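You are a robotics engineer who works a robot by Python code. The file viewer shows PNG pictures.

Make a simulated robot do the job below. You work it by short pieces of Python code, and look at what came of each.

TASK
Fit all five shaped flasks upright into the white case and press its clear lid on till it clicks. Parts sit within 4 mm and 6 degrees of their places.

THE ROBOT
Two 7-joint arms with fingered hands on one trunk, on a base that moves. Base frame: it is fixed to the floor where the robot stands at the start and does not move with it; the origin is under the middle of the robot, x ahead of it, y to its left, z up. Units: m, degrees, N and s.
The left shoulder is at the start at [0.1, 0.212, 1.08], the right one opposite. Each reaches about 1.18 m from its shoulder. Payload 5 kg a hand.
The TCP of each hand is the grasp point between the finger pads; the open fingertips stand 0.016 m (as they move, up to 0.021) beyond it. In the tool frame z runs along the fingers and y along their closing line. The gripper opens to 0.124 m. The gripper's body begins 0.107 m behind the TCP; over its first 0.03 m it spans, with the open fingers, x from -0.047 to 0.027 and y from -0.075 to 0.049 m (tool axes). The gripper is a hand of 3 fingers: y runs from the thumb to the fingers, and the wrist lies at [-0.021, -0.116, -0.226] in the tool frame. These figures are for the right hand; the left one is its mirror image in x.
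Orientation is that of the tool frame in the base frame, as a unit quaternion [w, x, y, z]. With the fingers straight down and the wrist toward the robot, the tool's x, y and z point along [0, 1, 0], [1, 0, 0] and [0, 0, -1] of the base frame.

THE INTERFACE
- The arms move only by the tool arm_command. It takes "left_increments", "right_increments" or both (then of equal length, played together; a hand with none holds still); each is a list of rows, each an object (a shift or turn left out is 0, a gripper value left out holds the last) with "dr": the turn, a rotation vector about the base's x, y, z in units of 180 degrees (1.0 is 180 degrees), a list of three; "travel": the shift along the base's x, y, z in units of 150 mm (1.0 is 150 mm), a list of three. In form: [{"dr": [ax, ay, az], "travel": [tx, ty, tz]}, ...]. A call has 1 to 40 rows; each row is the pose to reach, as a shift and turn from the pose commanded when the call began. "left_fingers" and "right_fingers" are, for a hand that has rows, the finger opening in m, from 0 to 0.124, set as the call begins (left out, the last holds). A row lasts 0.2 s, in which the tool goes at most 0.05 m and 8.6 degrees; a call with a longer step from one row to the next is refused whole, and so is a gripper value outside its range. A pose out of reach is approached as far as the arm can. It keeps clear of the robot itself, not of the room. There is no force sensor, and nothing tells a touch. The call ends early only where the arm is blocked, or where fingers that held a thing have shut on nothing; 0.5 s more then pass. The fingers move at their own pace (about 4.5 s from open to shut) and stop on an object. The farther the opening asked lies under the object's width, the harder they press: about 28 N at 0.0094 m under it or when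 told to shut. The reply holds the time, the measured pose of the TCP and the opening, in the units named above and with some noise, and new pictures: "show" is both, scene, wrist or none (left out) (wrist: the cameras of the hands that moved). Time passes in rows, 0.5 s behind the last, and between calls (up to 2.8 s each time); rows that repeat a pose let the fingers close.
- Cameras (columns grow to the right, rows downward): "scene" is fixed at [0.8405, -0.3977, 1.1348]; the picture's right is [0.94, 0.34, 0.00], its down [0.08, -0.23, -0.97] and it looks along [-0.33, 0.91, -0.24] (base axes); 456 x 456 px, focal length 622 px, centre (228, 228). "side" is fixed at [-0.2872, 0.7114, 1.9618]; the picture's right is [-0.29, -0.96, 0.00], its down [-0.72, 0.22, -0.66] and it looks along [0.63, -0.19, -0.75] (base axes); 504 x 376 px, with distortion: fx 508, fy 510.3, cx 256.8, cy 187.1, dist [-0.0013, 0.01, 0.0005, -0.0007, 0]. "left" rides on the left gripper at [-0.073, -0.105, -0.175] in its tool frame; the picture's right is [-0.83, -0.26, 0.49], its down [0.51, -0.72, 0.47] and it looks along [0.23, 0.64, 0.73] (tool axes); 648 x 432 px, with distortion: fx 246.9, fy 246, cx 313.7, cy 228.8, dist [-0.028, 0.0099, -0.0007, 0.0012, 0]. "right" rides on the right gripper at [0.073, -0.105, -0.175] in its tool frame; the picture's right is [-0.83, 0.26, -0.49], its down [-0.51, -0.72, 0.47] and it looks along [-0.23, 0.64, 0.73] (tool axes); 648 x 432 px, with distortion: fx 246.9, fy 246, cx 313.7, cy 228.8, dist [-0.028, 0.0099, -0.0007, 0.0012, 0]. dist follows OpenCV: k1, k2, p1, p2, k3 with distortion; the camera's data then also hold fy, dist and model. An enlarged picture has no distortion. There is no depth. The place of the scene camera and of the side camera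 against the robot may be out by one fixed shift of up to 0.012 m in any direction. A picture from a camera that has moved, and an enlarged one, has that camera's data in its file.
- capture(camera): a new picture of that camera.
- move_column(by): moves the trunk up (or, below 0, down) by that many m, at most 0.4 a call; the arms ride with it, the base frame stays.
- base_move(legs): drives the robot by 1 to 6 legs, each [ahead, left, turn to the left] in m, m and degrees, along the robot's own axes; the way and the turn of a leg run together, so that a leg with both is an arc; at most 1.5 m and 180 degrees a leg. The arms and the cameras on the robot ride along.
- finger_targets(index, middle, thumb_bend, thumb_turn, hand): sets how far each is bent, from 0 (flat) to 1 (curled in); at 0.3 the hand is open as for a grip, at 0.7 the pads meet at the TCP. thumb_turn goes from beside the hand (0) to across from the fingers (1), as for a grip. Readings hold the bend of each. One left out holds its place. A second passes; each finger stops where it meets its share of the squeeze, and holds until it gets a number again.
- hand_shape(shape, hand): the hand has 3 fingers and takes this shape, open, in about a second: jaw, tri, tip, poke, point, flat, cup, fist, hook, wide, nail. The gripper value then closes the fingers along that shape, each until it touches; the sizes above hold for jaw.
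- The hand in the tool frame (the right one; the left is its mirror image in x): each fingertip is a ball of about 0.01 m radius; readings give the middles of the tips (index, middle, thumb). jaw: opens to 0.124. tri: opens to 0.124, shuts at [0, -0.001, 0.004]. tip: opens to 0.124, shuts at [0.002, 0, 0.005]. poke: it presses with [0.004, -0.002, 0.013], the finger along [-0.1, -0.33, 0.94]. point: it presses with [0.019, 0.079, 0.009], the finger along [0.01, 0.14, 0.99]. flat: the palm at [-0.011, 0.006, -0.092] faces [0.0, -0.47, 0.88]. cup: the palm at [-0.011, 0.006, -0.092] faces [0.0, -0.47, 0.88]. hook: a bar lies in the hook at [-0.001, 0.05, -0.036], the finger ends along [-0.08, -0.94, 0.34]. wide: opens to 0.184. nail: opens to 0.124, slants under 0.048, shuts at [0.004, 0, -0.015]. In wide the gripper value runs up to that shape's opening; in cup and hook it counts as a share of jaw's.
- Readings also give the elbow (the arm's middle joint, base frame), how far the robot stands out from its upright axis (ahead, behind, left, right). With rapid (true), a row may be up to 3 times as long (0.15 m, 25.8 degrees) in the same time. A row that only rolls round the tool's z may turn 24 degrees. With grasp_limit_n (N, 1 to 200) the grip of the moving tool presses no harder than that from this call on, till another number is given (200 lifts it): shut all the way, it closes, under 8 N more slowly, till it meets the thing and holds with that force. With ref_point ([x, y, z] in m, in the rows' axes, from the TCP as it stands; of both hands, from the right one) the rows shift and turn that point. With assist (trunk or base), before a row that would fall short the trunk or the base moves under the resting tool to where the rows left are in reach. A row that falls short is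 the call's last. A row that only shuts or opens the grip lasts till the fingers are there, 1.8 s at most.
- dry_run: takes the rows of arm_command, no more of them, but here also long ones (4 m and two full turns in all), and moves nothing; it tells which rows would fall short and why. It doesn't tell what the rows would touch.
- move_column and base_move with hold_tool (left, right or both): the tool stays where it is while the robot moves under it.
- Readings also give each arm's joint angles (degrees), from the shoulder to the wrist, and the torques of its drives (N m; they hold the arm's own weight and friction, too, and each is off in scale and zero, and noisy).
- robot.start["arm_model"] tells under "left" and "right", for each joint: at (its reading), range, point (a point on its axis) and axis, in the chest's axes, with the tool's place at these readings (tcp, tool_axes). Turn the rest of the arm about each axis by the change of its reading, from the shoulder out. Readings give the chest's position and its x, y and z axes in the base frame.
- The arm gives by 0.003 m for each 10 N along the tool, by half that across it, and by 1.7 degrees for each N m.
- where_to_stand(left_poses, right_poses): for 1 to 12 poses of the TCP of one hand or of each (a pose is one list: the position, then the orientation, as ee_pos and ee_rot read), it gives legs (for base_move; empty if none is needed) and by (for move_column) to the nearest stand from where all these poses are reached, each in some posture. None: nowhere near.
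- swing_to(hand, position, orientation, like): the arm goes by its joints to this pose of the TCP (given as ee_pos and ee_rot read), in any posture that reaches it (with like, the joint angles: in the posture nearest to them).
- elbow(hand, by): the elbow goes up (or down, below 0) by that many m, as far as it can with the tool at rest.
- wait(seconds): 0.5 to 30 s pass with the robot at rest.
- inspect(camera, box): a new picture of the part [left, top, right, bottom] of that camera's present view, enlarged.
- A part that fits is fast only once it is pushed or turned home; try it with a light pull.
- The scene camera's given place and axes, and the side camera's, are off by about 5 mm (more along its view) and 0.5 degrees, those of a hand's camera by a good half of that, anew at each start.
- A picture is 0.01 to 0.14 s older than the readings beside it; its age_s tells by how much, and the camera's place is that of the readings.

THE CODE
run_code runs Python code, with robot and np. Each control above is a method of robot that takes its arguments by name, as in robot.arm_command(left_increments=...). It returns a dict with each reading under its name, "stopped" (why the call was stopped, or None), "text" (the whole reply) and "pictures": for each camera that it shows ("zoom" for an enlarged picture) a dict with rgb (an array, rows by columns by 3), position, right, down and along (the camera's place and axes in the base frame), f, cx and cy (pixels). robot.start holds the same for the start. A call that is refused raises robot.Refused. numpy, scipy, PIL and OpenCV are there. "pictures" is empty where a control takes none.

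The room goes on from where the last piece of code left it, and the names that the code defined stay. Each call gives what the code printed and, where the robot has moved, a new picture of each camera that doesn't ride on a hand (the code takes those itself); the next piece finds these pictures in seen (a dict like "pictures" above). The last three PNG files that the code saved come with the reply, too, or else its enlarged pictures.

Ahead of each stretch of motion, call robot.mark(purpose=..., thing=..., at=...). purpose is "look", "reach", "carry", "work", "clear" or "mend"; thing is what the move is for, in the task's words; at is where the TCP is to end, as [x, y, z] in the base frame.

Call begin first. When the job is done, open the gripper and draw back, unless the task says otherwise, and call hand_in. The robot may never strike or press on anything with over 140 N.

Request:
begin()

```text
The code runs in /workdir/runs/start0.
clock: 0.0
left_ee_pos: [0.4586, 0.578, 1.0455]
left_ee_rot: [0.0, 0.707, 0.707, 0.0]
left_finger_gap: 0.1237
left_shape: jaw
left_bend: [0.3, 0.3, 0.3, 0.97]
left_fingertips: [[-0.0086, 0.0706, 0.0032], [0.0157, 0.071, 0.0054], [0.0002, -0.0726, 0.0023]]
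left_joint angles: [21.0, 67.0, 64.2, 124.2, 83.7, -105.5, 13.6]
left_joint torques: [11.37, 42.8, 16.7, -0.58, -0.26, 1.7, 0.08]
left_elbow: [0.0732, 0.6641, 0.925]
right_ee_pos: [0.7307, 0.0941, 1.0953]
right_ee_rot: [-0.001, 0.707, 0.707, 0.0]
right_finger_gap: 0.1239
right_shape: jaw
right_bend: [0.3, 0.3, 0.3, 0.97]
right_fingertips: [[0.0083, 0.0702, 0.0039], [-0.0159, 0.0721, 0.0046], [0.0001, -0.0715, 0.0017]]
right_joint angles: [123.8, 13.7, -56.2, 102.0, 53.1, -115.2, 67.9]
right_joint torques: [39.49, -1.36, 14.54, 2.35, -1.42, 0.41, -0.17]
right_elbow: [0.572, -0.2962, 1.0785]
trunk travel left (down, up): [-0.269, 0.295]
robot x, y, heading: [-0.0001, 0.0036, -0.1]
stands out: [0.827, 0.298, 0.742, 0.378]
chest position: [0.0844, 0.0004, 1.0912]
chest axes: [[0.8043, 0.0, -0.5942], [0.0, 1.0, 0.0], [0.5942, 0.0, 0.8043]]
at 0 s; pictures: scene, side
```

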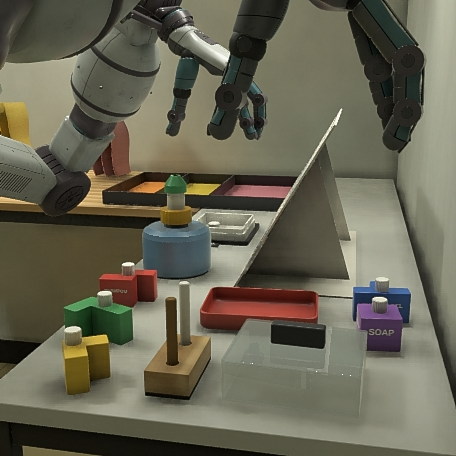

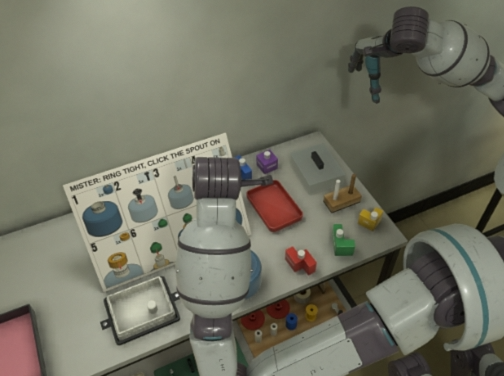

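```python
from PIL import Image
import json
print(robot.start.keys())
for k,v in robot.start.items():
    if k not in('pictures','text'): print(k,v)
def save(p,name,scale=1):
    im=Image.fromarray(p['rgb'] if isinstance(p,dict) else p)
    if scale!=1: im=im.resize((int(im.width*scale),int(im.height*scale)),Image.LANCZOS)
    im.save(name)
r=robot.capture(camera='left'); L0=r['pictures']['left']; save(L0,'l0.png',2)
r=robot.capture(camera='right'); R0=r['pictures']['right']; save(R0,'r0.png',2)
print({k:v for k,v in R0.items() if k!='rgb'})
print({k:v for k,v in L0.items() if k!='rgb'})
```

```text
dict_keys(['stopped', 'text', 'clock', 'left_ee_pos', 'left_ee_rot', 'left_finger_gap', 'left_shape', 'left_bend', 'left_fingertips', 'left_joint angles', 'left_joint torques', 'left_elbow', 'right_ee_pos', 'right_ee_rot', 'right_finger_gap', 'right_shape', 'right_bend', 'right_fingertips', 'right_joint angles', 'right_joint torques', 'right_elbow', 'trunk travel left (down, up)', 'robot x, y, heading', 'stands out', 'chest position', 'chest axes', 'pictures', 'arm_model'])
stopped None
clock 0.0
left_ee_pos [0.4586, 0.578, 1.0455]
left_ee_rot [0.0, 0.707, 0.707, 0.0]
left_finger_gap 0.1237
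left_shape jaw
left_bend [0.3, 0.3, 0.3, 0.97]
left_fingertips [[-0.0086, 0.0706, 0.0032], [0.0157, 0.071, 0.0054], [0.0002, -0.0726, 0.0023]]
left_joint angles [21.0, 67.0, 64.2, 124.2, 83.7, -105.5, 13.6]
left_joint torques [11.37, 42.8, 16.7, -0.58, -0.26, 1.7, 0.08]
left_elbow [0.0732, 0.6641, 0.925]
right_ee_pos [0.7307, 0.0941, 1.0953]
right_ee_rot [-0.001, 0.707, 0.707, 0.0]
right_finger_gap 0.1239
right_shape jaw
right_bend [0.3, 0.3, 0.3, 0.97]
right_fingertips [[0.0083, 0.0702, 0.0039], [-0.0159, 0.0721, 0.0046], [0.0001, -0.0715, 0.0017]]
right_joint angles [123.8, 13.7, -56.2, 102.0, 53.1, -115.2, 67.9]
right_joint torques [39.49, -1.36, 14.54, 2.35, -1.42, 0.41, -0.17]
right_elbow [0.572, -0.2962, 1.0785]
trunk travel left (down, up) [-0.269, 0.295]
robot x, y, heading [-0.0001, 0.0036, -0.1]
stands out [0.827, 0.298, 0.742, 0.378]
chest position [0.0844, 0.0004, 1.0912]
chest axes [[0.8043, 0.0, -0.5942], [0.0, 1.0, 0.0], [0.5942, 0.0, 0.8043]]
arm_model {'left': {'at': [21.04, 66.99, 64.23, 124.23, 83.66, -105.5, 13.61], 'range': [[-66.0, 170.0], [-23.0, 147.0], [-147.0, 147.0], [2.0, 144.0], [-164.0, 164.0], [-115.0, 115.0], [-172.0, 172.0]], 'point': [[0.02, 0.1279, 0.0], [0.02, 0.2117, 0.0], [0.0401, 0.3438, -0.0524], [0.091, 0.6647, -0.1411], [0.0988, 0.6671, 0.0044], [0.102, 0.599, 0.2969], [0.1547, 0.599, 0.2812]], 'axis': [[0.0, -1.0, 0.0], [0.9333, 0.0, 0.359], [-0.1403, -0.9205, 0.3648], [0.9842, -0.1699, -0.0502], [-0.0105, 0.2268, -0.9739], [-0.0671, -0.9719, -0.2256], [-0.9586, 0.0001, 0.2847]], 'slides': [False, False, False, False, False, False, False], 'tcp': [0.3291, 0.5776, 0.1843], 'tool_axes': [[0.0001, 1.0, 0.0], [0.8043, -0.0001, 0.5942], [0.5942, 0.0, -0.8043]]}, 'right': {'at': [123.83, 13.73, -56.15, 101.98, 53.12, -115.17, 67.9], 'range':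 [[-66.0, 170.0], [-23.0, 147.0], [-147.0, 147.0], [2.0, 144.0], [-164.0, 164.0], [-115.0, 115.0], [-172.0, 172.0]], 'point': [[0.02, -0.128, 0.0], [0.02, -0.2117, 0.0], [0.1358, -0.2458, 0.0776], [0.4008, -0.2963, 0.2793], [0.3841, -0.1801, 0.3658], [0.2908, 0.0717, 0.5002], [0.3435, 0.0717, 0.4846]], 'axis': [[0.0, -1.0, 0.0], [0.5568, 0.0, -0.8307], [0.8069, -0.2373, 0.5409], [-0.5722, -0.5411, 0.6163], [-0.3108, 0.8385, 0.4476], [0.2637, -0.3764, 0.8881], [0.9586, 0.0001, -0.2846]], 'slides': [False, False, False, False, False, False, False], 'tcp': [0.5179, 0.0931, 0.3877], 'tool_axes': [[0.0, 1.0, 0.0002], [0.8042, -0.0001, 0.5943], [0.5943, 0.0002, -0.8042]]}}
{'position': array([0.6262, 0.1665, 1.2707]), 'right': array([ 0.2612, -0.83  ,  0.4929]), 'down': array([-0.7209, -0.5073, -0.4723]), 'along': array([ 0.642 , -0.2319, -0.7308]), 'f': 246.9, 'cx': 313.7, 'cy': 228.8, 'fy': 246.0, 'dist': array([-0.028 ,  0.0099, -0.0007,  0.0012,  0.    ]), 'model': 'radial', 'age_s': 0.019}
{'position': array([0.3518, 0.5046, 1.2187]), 'right': array([-0.2627, -0.8297, -0.4925]), 'down': array([-0.7213,  0.5078, -0.4709]), 'along': array([ 0.6409,  0.2316, -0.7319]), 'f': 246.9, 'cx': 313.7, 'cy': 228.8, 'fy': 246.0, 'dist': array([-0.028 ,  0.0099, -0.0007,  0.0012,  0.    ]), 'model': 'radial', 'age_s': 0.017}
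at 0 s; pictures: l0.png, r0.png
```

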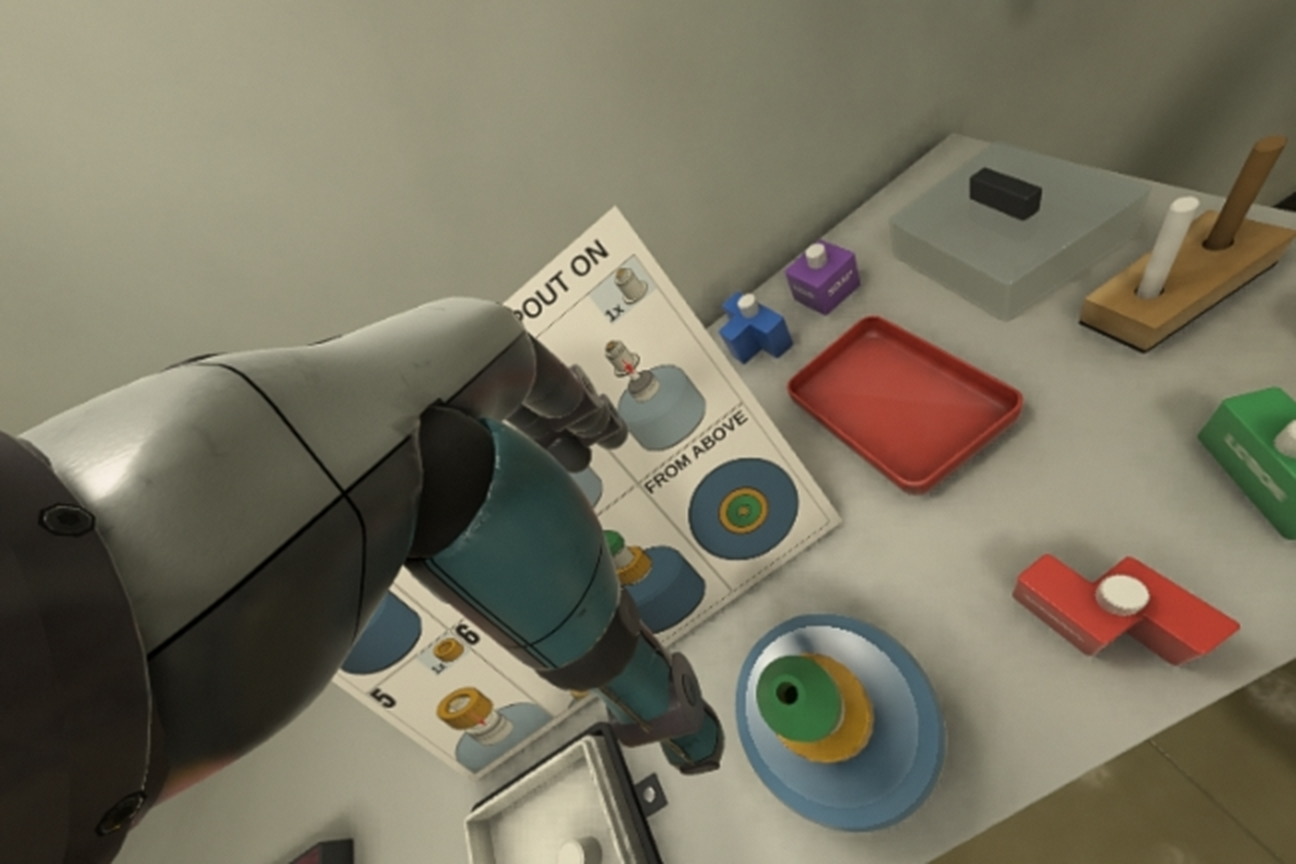

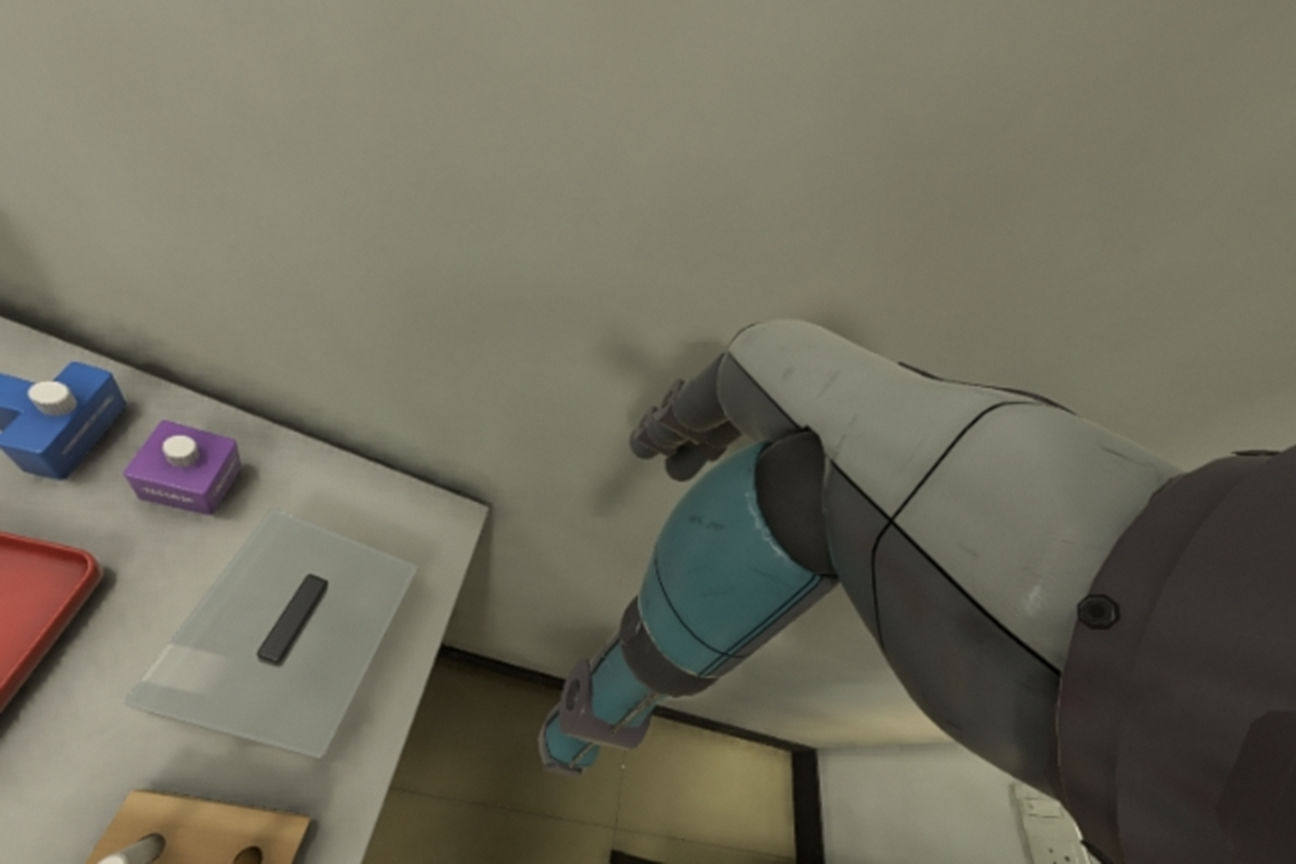

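```python
def zoom(cam,box,name=None,scale=1):
    r=robot.inspect(camera=cam,box=box); p=r['pictures']['zoom']
    if name: save(p,name,scale)
    return p
Zs_case=zoom('side',[95,265,185,355],'a.png')
print(Zs_case['rgb'].shape,{k:v for k,v in Zs_case.items() if k!='rgb'})
Zc_case=zoom('scene',[185,190,265,270],'b.png')
Zs_fl=zoom('side',[220,120,420,290],'c.png')
print({k:v for k,v in robot.start['pictures']['scene'].items() if k!='rgb'})
print({k:v for k,v in robot.start['pictures']['side'].items() if k!='rgb'})
```

```text
(376, 504, 3) {'position': array([-0.2872,  0.7114,  1.9618]), 'right': array([-0.2871, -0.9579,  0.    ]), 'down': array([-0.723 ,  0.2167, -0.6559]), 'along': array([ 0.6283, -0.1883, -0.7548]), 'f': 2135.4, 'cx': 742.3, 'cy': -325.8, 'age_s': 0.083}
{'position': array([ 0.8405, -0.3977,  1.1348]), 'right': array([0.9387, 0.3446, 0.    ]), 'down': array([ 0.0835, -0.2275, -0.9702]), 'along': array([-0.3344,  0.9108, -0.2423]), 'f': 622.5, 'cx': 228.0, 'cy': 228.0, 'age_s': 0.059}
{'position': array([-0.2872,  0.7114,  1.9618]), 'right': array([-0.2871, -0.9579,  0.    ]), 'down': array([-0.723 ,  0.2167, -0.6559]), 'along': array([ 0.6283, -0.1883, -0.7548]), 'f': 508.0, 'cx': 256.8, 'cy': 187.1, 'fy': 510.3, 'dist': array([-0.0013,  0.01  ,  0.0005, -0.0007,  0.    ]), 'model': 'radial', 'age_s': 0.083}
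at 0 s; pictures: a.png, b.png, c.png
```

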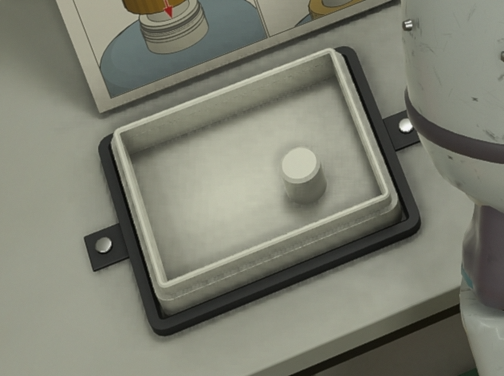

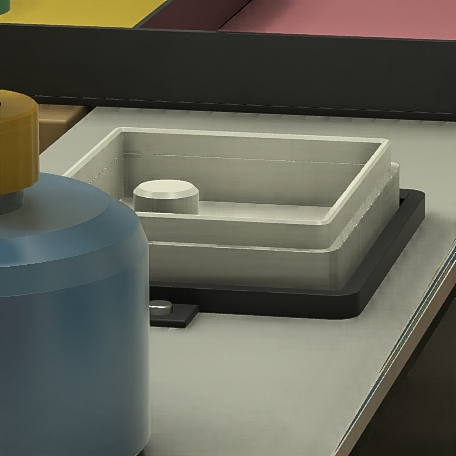

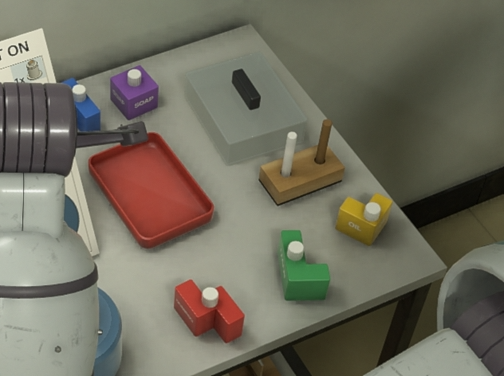

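```python
import cv2
from scipy.spatial.transform import Rotation as Rot
from scipy.optimize import least_squares
def ray(p,u,v):
    f=p['f']; fy=p.get('fy',f)
    if 'dist' in p and p['dist'] is not None:
        K=np.array([[f,0,p['cx']],[0,fy,p['cy']],[0,0,1.]])
        xy=cv2.undistortPoints(np.array([[[u,v]]],float),K,np.array(p['dist'],float))[0,0]
    else: xy=[(u-p['cx'])/f,(v-p['cy'])/fy]
    d=np.array(p['right'])*xy[0]+np.array(p['down'])*xy[1]+np.array(p['along'])
    return np.array(p['position']),d/np.linalg.norm(d)
def proj(p,X):
    X=np.atleast_2d(np.array(X,float)); d=X-np.array(p['position'])
    x=d@np.array(p['right']);y=d@np.array(p['down']);z=d@np.array(p['along'])
    x=x/z;y=y/z
    if 'dist' in p and p['dist'] is not None:
        k1,k2,p1,p2,k3=p['dist']; r2=x*x+y*y; s=1+k1*r2+k2*r2**2+k3*r2**3
        x,y=x*s+2*p1*x*y+p2*(r2+2*x*x),y*s+p1*(r2+2*y*y)+2*p2*x*y
    return np.c_[x*p['f']+p['cx'],y*p.get('fy',p['f'])+p['cy']]
def onz(p,u,v,z):
    o,d=ray(p,u,v); return o+d*(z-o[2])/d[2]
def tri(obs):
    A=np.zeros((3,3));b=np.zeros(3);rs=[]
    for p,u,v in obs:
        o,d=ray(p,u,v);M=np.eye(3)-np.outer(d,d);A+=M;b+=M@o;rs.append((o,M))
    X=np.linalg.solve(A,b); return X,[round(float(np.linalg.norm(M@(X-o)))*1000,1) for o,M in rs]
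np.set_printoptions(precision=4,suppress=True)
Zc1=zoom('scene',[50,250,200,400],'a.png',2)
Zc2=zoom('scene',[330,260,430,360],'b.png',2)
Zs1=zoom('side',[275,190,395,280],'c.png',2)
```

```text
at 0 s; pictures: a.png, b.png, c.png
```

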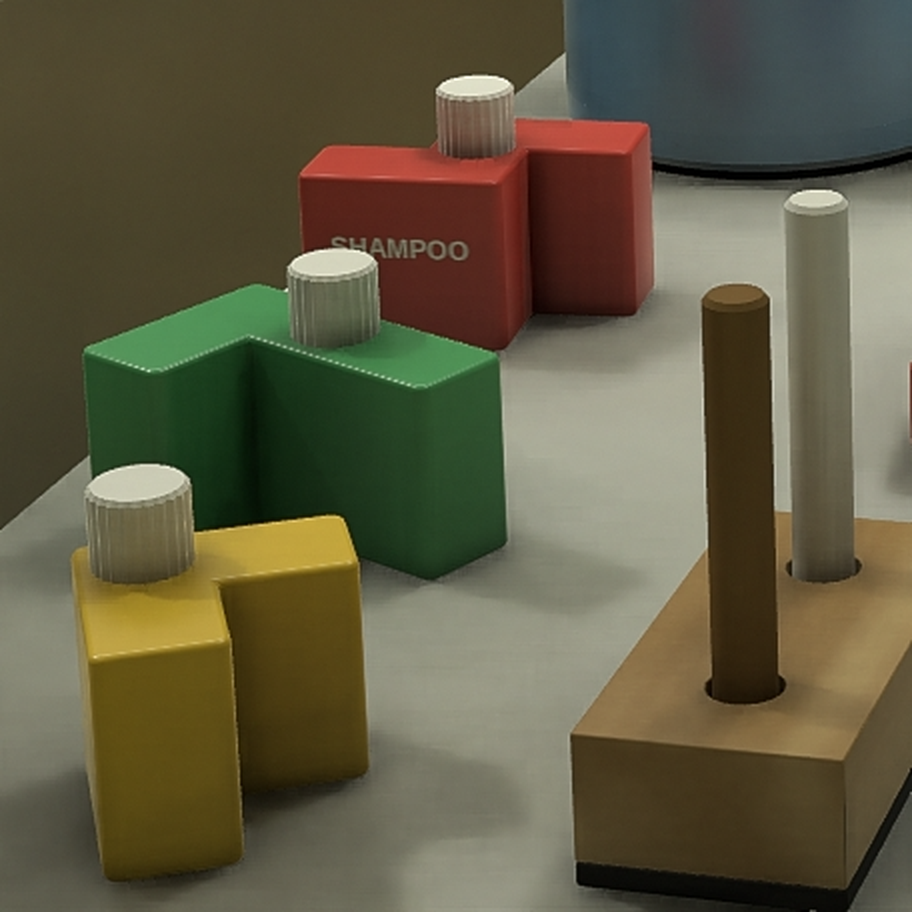

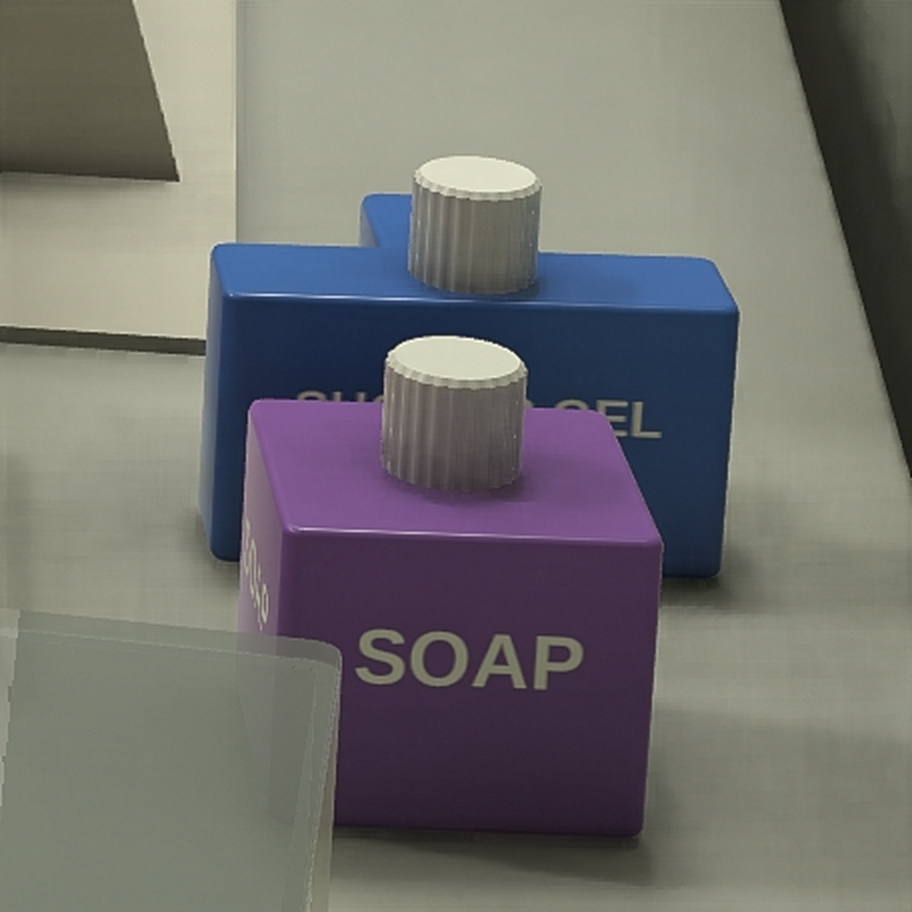

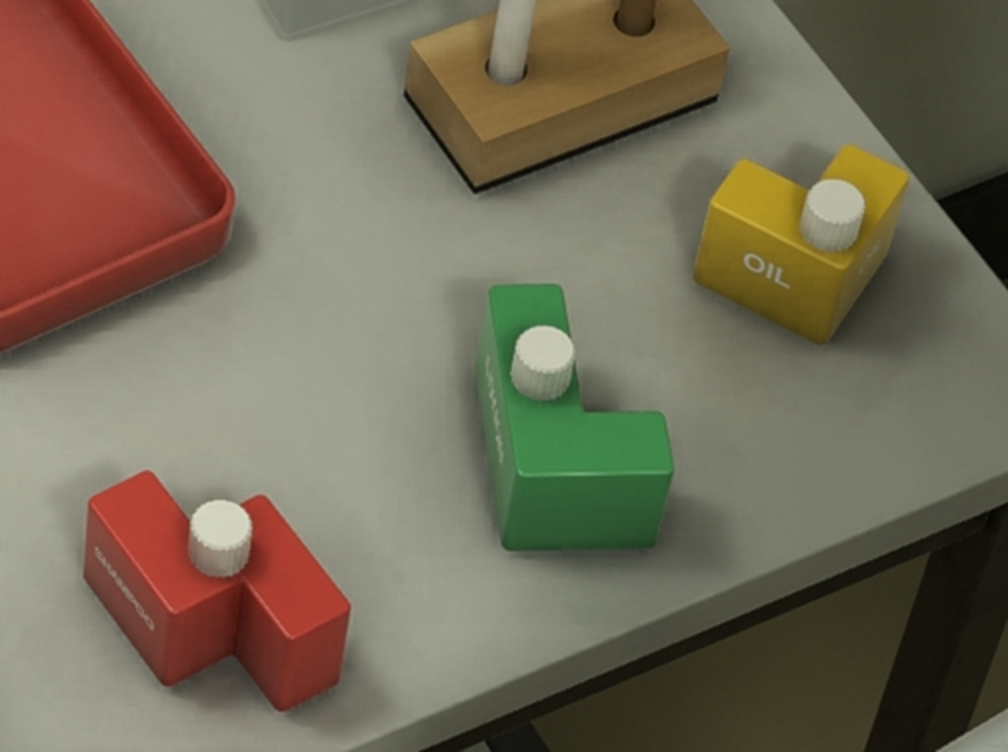

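```python
Zl1=zoom('left',[490,250,640,350],'a.png',2)
Zl2=zoom('left',[345,105,450,190],'b.png',2)
Zr1=zoom('right',[0,170,135,265],'c.png',2)
for z in (Zl1,Zl2,Zr1): print(z['rgb'].shape,{k:v for k,v in z.items() if k!='rgb'})
```

```text
(436, 648, 3) {'position': array([0.3518, 0.5046, 1.2187]), 'right': array([-0.2627, -0.8297, -0.4925]), 'down': array([-0.7213,  0.5078, -0.4709]), 'along': array([ 0.6409,  0.2316, -0.7319]), 'f': 1047.4, 'cx': -755.2, 'cy': -91.0, 'age_s': 0.017}
(436, 648, 3) {'position': array([0.3518, 0.5046, 1.2187]), 'right': array([-0.2627, -0.8297, -0.4925]), 'down': array([-0.7213,  0.5078, -0.4709]), 'along': array([ 0.6409,  0.2316, -0.7319]), 'f': 1244.8, 'cx': -102.0, 'cy': 632.4, 'age_s': 0.017}
(436, 648, 3) {'position': array([0.6262, 0.1665, 1.2707]), 'right': array([ 0.2612, -0.83  ,  0.4929]), 'down': array([-0.7209, -0.5073, -0.4723]), 'along': array([ 0.642 , -0.2319, -0.7308]), 'f': 1104.2, 'cx': 1447.9, 'cy': 268.6, 'age_s': 0.019}
at 0 s; pictures: a.png, b.png, c.png
```

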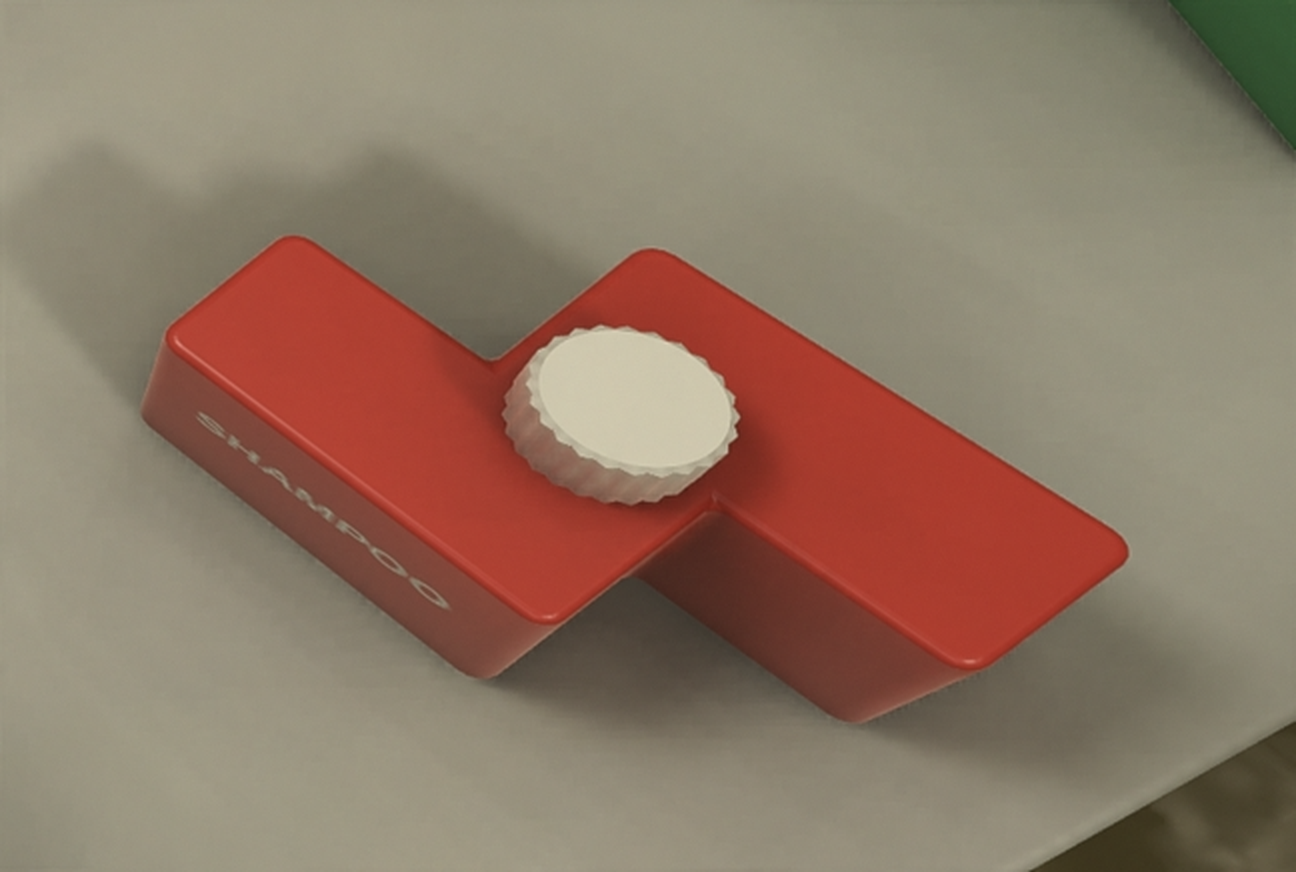

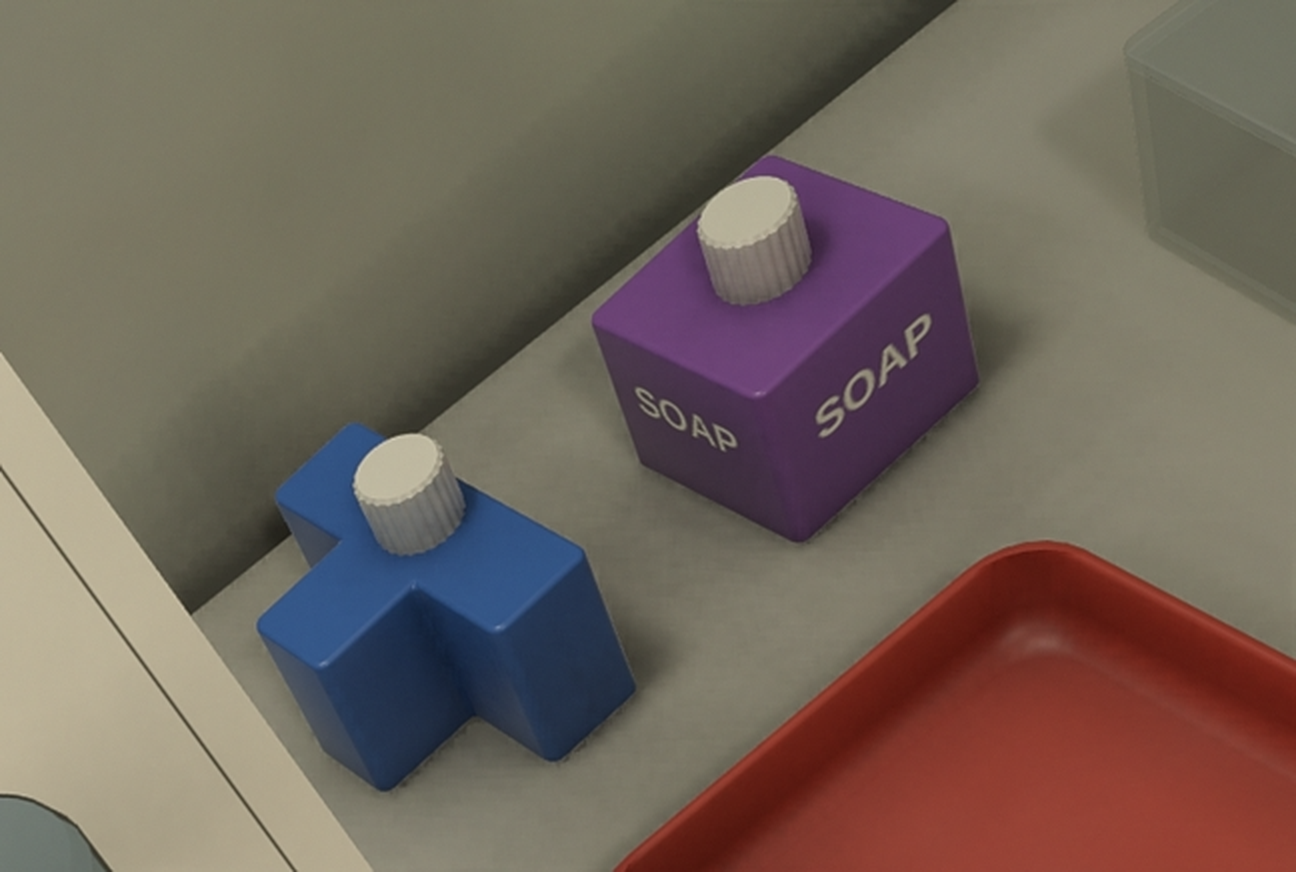

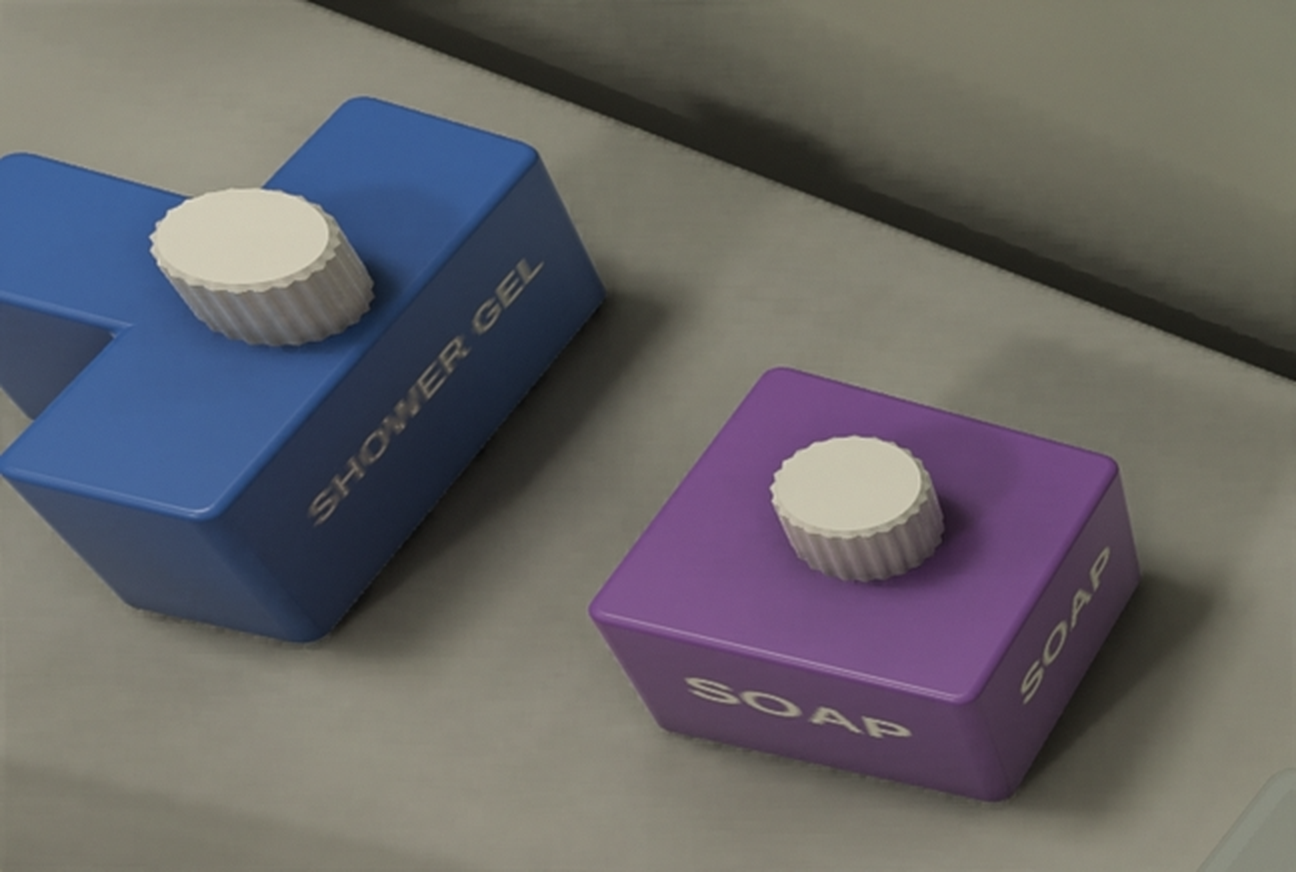

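```python
def o2(p,U,V,s=2): return (p,U/s,V/s)
print('red cap',tri([o2(Zc1,475,86),o2(Zs1,221,524),o2(Zl1,635,398)]))
print('green cap',tri([o2(Zc1,333,263),o2(Zs1,544,349)]))
print('yellow cap',tri([o2(Zc1,138,483),o2(Zs1,835,202)]))
print('blue cap',tri([o2(Zc2,477,174),o2(Zl2,398,467),o2(Zr1,243,236)]))
print('purple cap',tri([o2(Zc2,456,358),o2(Zl2,747,210),o2(Zr1,850,484),(Zs_fl,134,75)]))
print('purple bottom corner',tri([o2(Zc2,642,836),o2(Zr1,1141,582)]))
print('purple bottom corner2',tri([o2(Zl2,980,385),o2(Zr1,1003,802)]))
print('purple top corner',tri([o2(Zc2,290,530),o2(Zl2,948,220),o2(Zr1,968,703)]))
print('red bottom',tri([o2(Zs1,168,686),o2(Zl1,484,680)]))
print('case corners')
for a,b in [((116,130),(388,141)),((335,49),(329,224)),((162,288),(119,129))]:
    print(tri([(Zs_case,*a),(Zc_case,*b)]))
print('post',tri([(Zs_case,300,163),(Zc_case,166,187)]))
```

```text
red cap (array([0.3933, 0.3838, 0.8554]), [2.5, 7.8, 7.1])
green cap (array([0.4219, 0.268 , 0.8539]), [2.4, 2.4])
yellow cap (array([0.4496, 0.1531, 0.8537]), [2.4, 2.4])
blue cap (array([0.7624, 0.4369, 0.8618]), [3.3, 1.2, 2.3])
purple cap (array([0.767 , 0.36  , 0.8569]), [2.0, 7.5, 5.8, 12.1])
purple bottom corner (array([0.7979, 0.3383, 0.8026]), [1.9, 1.9])
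purple bottom corner2 (array([0.7534, 0.3273, 0.8034]), [1.2, 1.2])
purple top corner (array([0.7517, 0.3264, 0.8461]), [3.6, 1.3, 2.4])
red bottom (array([0.3817, 0.3983, 0.7744]), [4.8, 4.8])
case corners
(array([0.4247, 0.8891, 0.826 ]), [3.1, 3.1])
(array([0.4445, 0.7557, 0.8252]), [4.6, 4.6])
(array([0.3168, 0.8749, 0.8255]), [3.4, 3.4])
post (array([0.3713, 0.7877, 0.8263]), [3.0, 3.0])
at 0 s; pictures: none, as the robot has not moved
```

```python
Zs_case=zoom('side',[97,272,185,348],'a.png',2)
Zc_case=zoom('scene',[187,190,263,266],'b.png',2)
Zl_case=zoom('left',[222,350,342,432],'c.png',2)
```

```text
at 0 s; pictures: a.png, b.png, c.png
```

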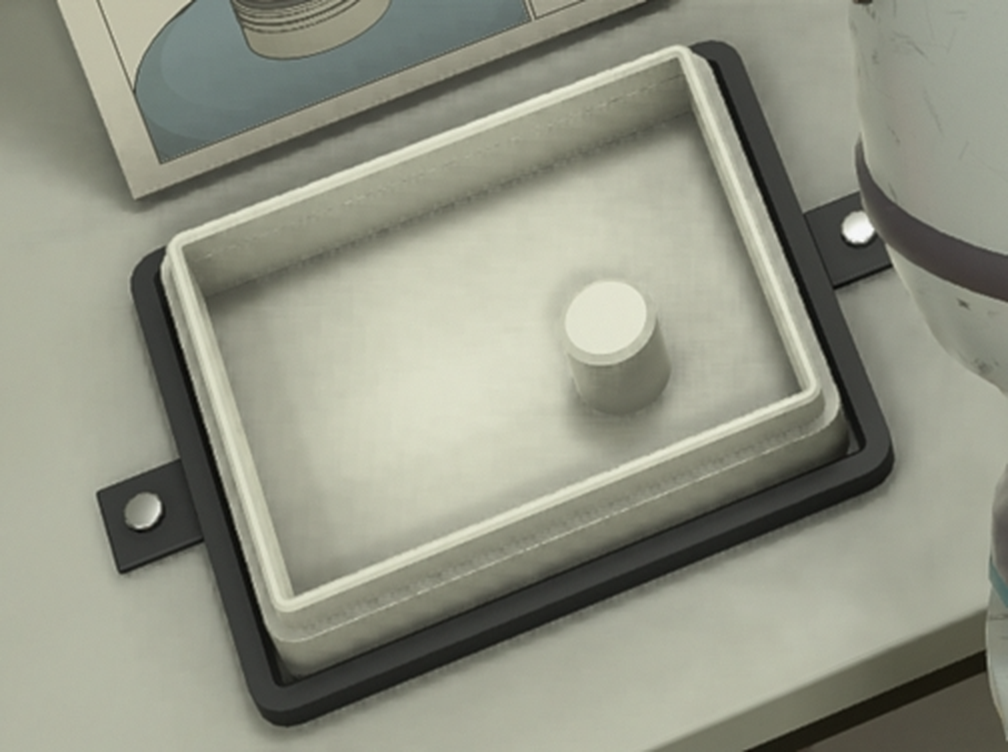

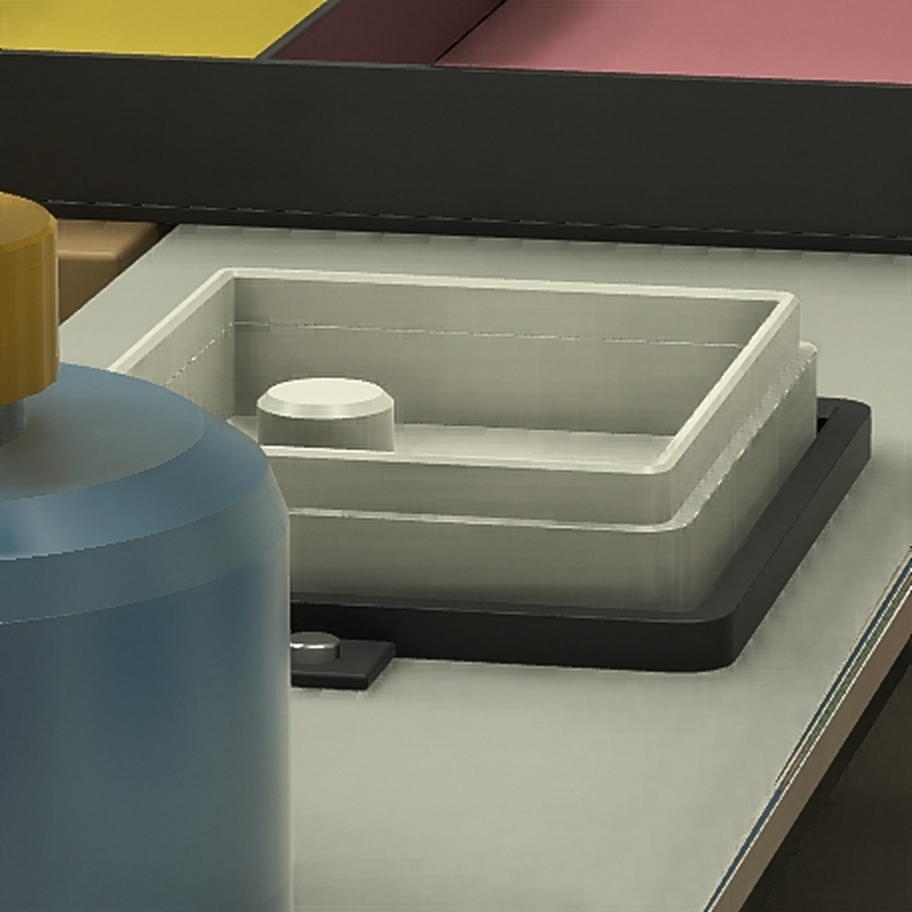

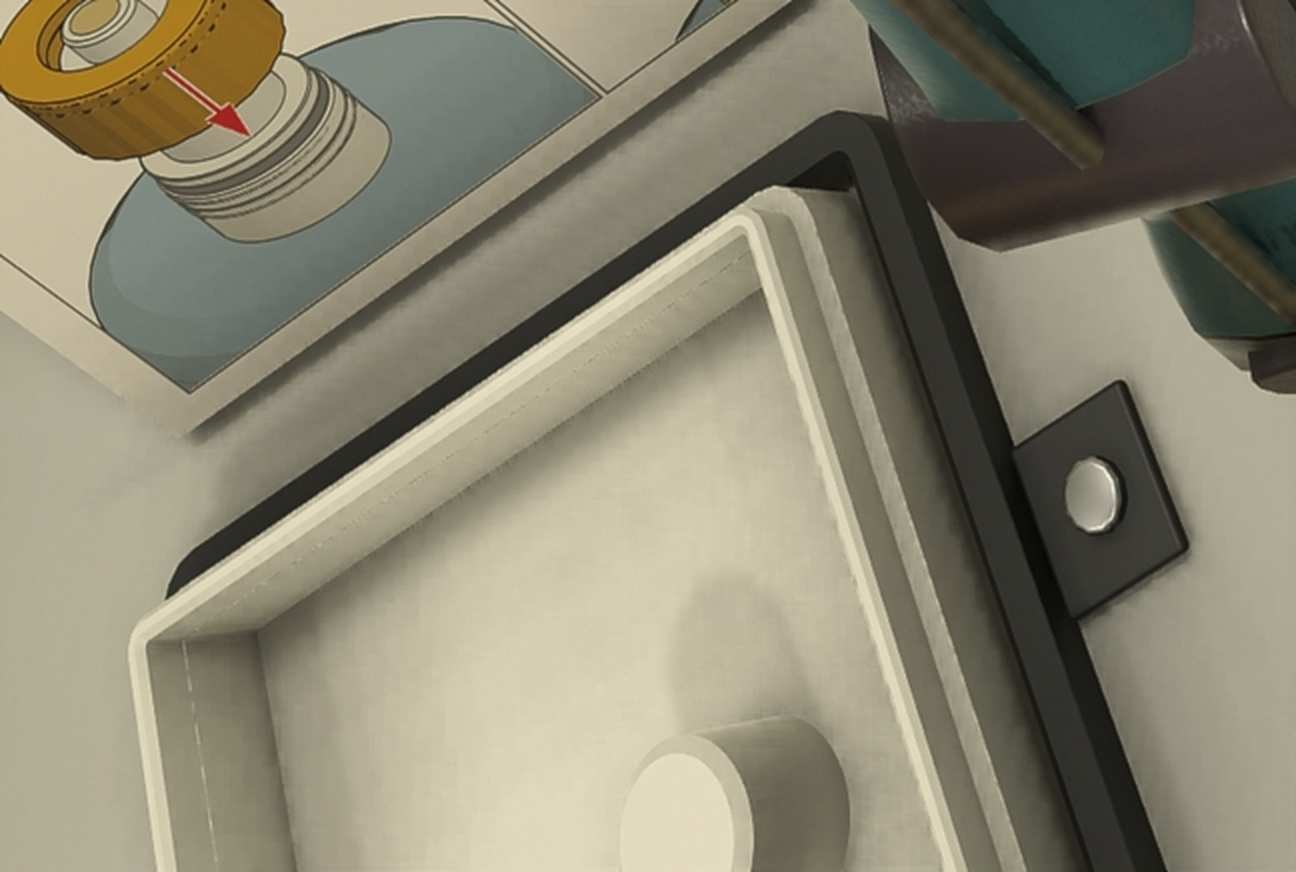

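```python
Zc_lid=zoom('scene',[212,280,377,445],'a.png',2)
Zl_lid=zoom('left',[435,60,590,165],'b.png',2)
Zr_lid=zoom('right',[45,240,260,390],'c.png',2)
```

```text
at 0 s; pictures: a.png, b.png, c.png
```

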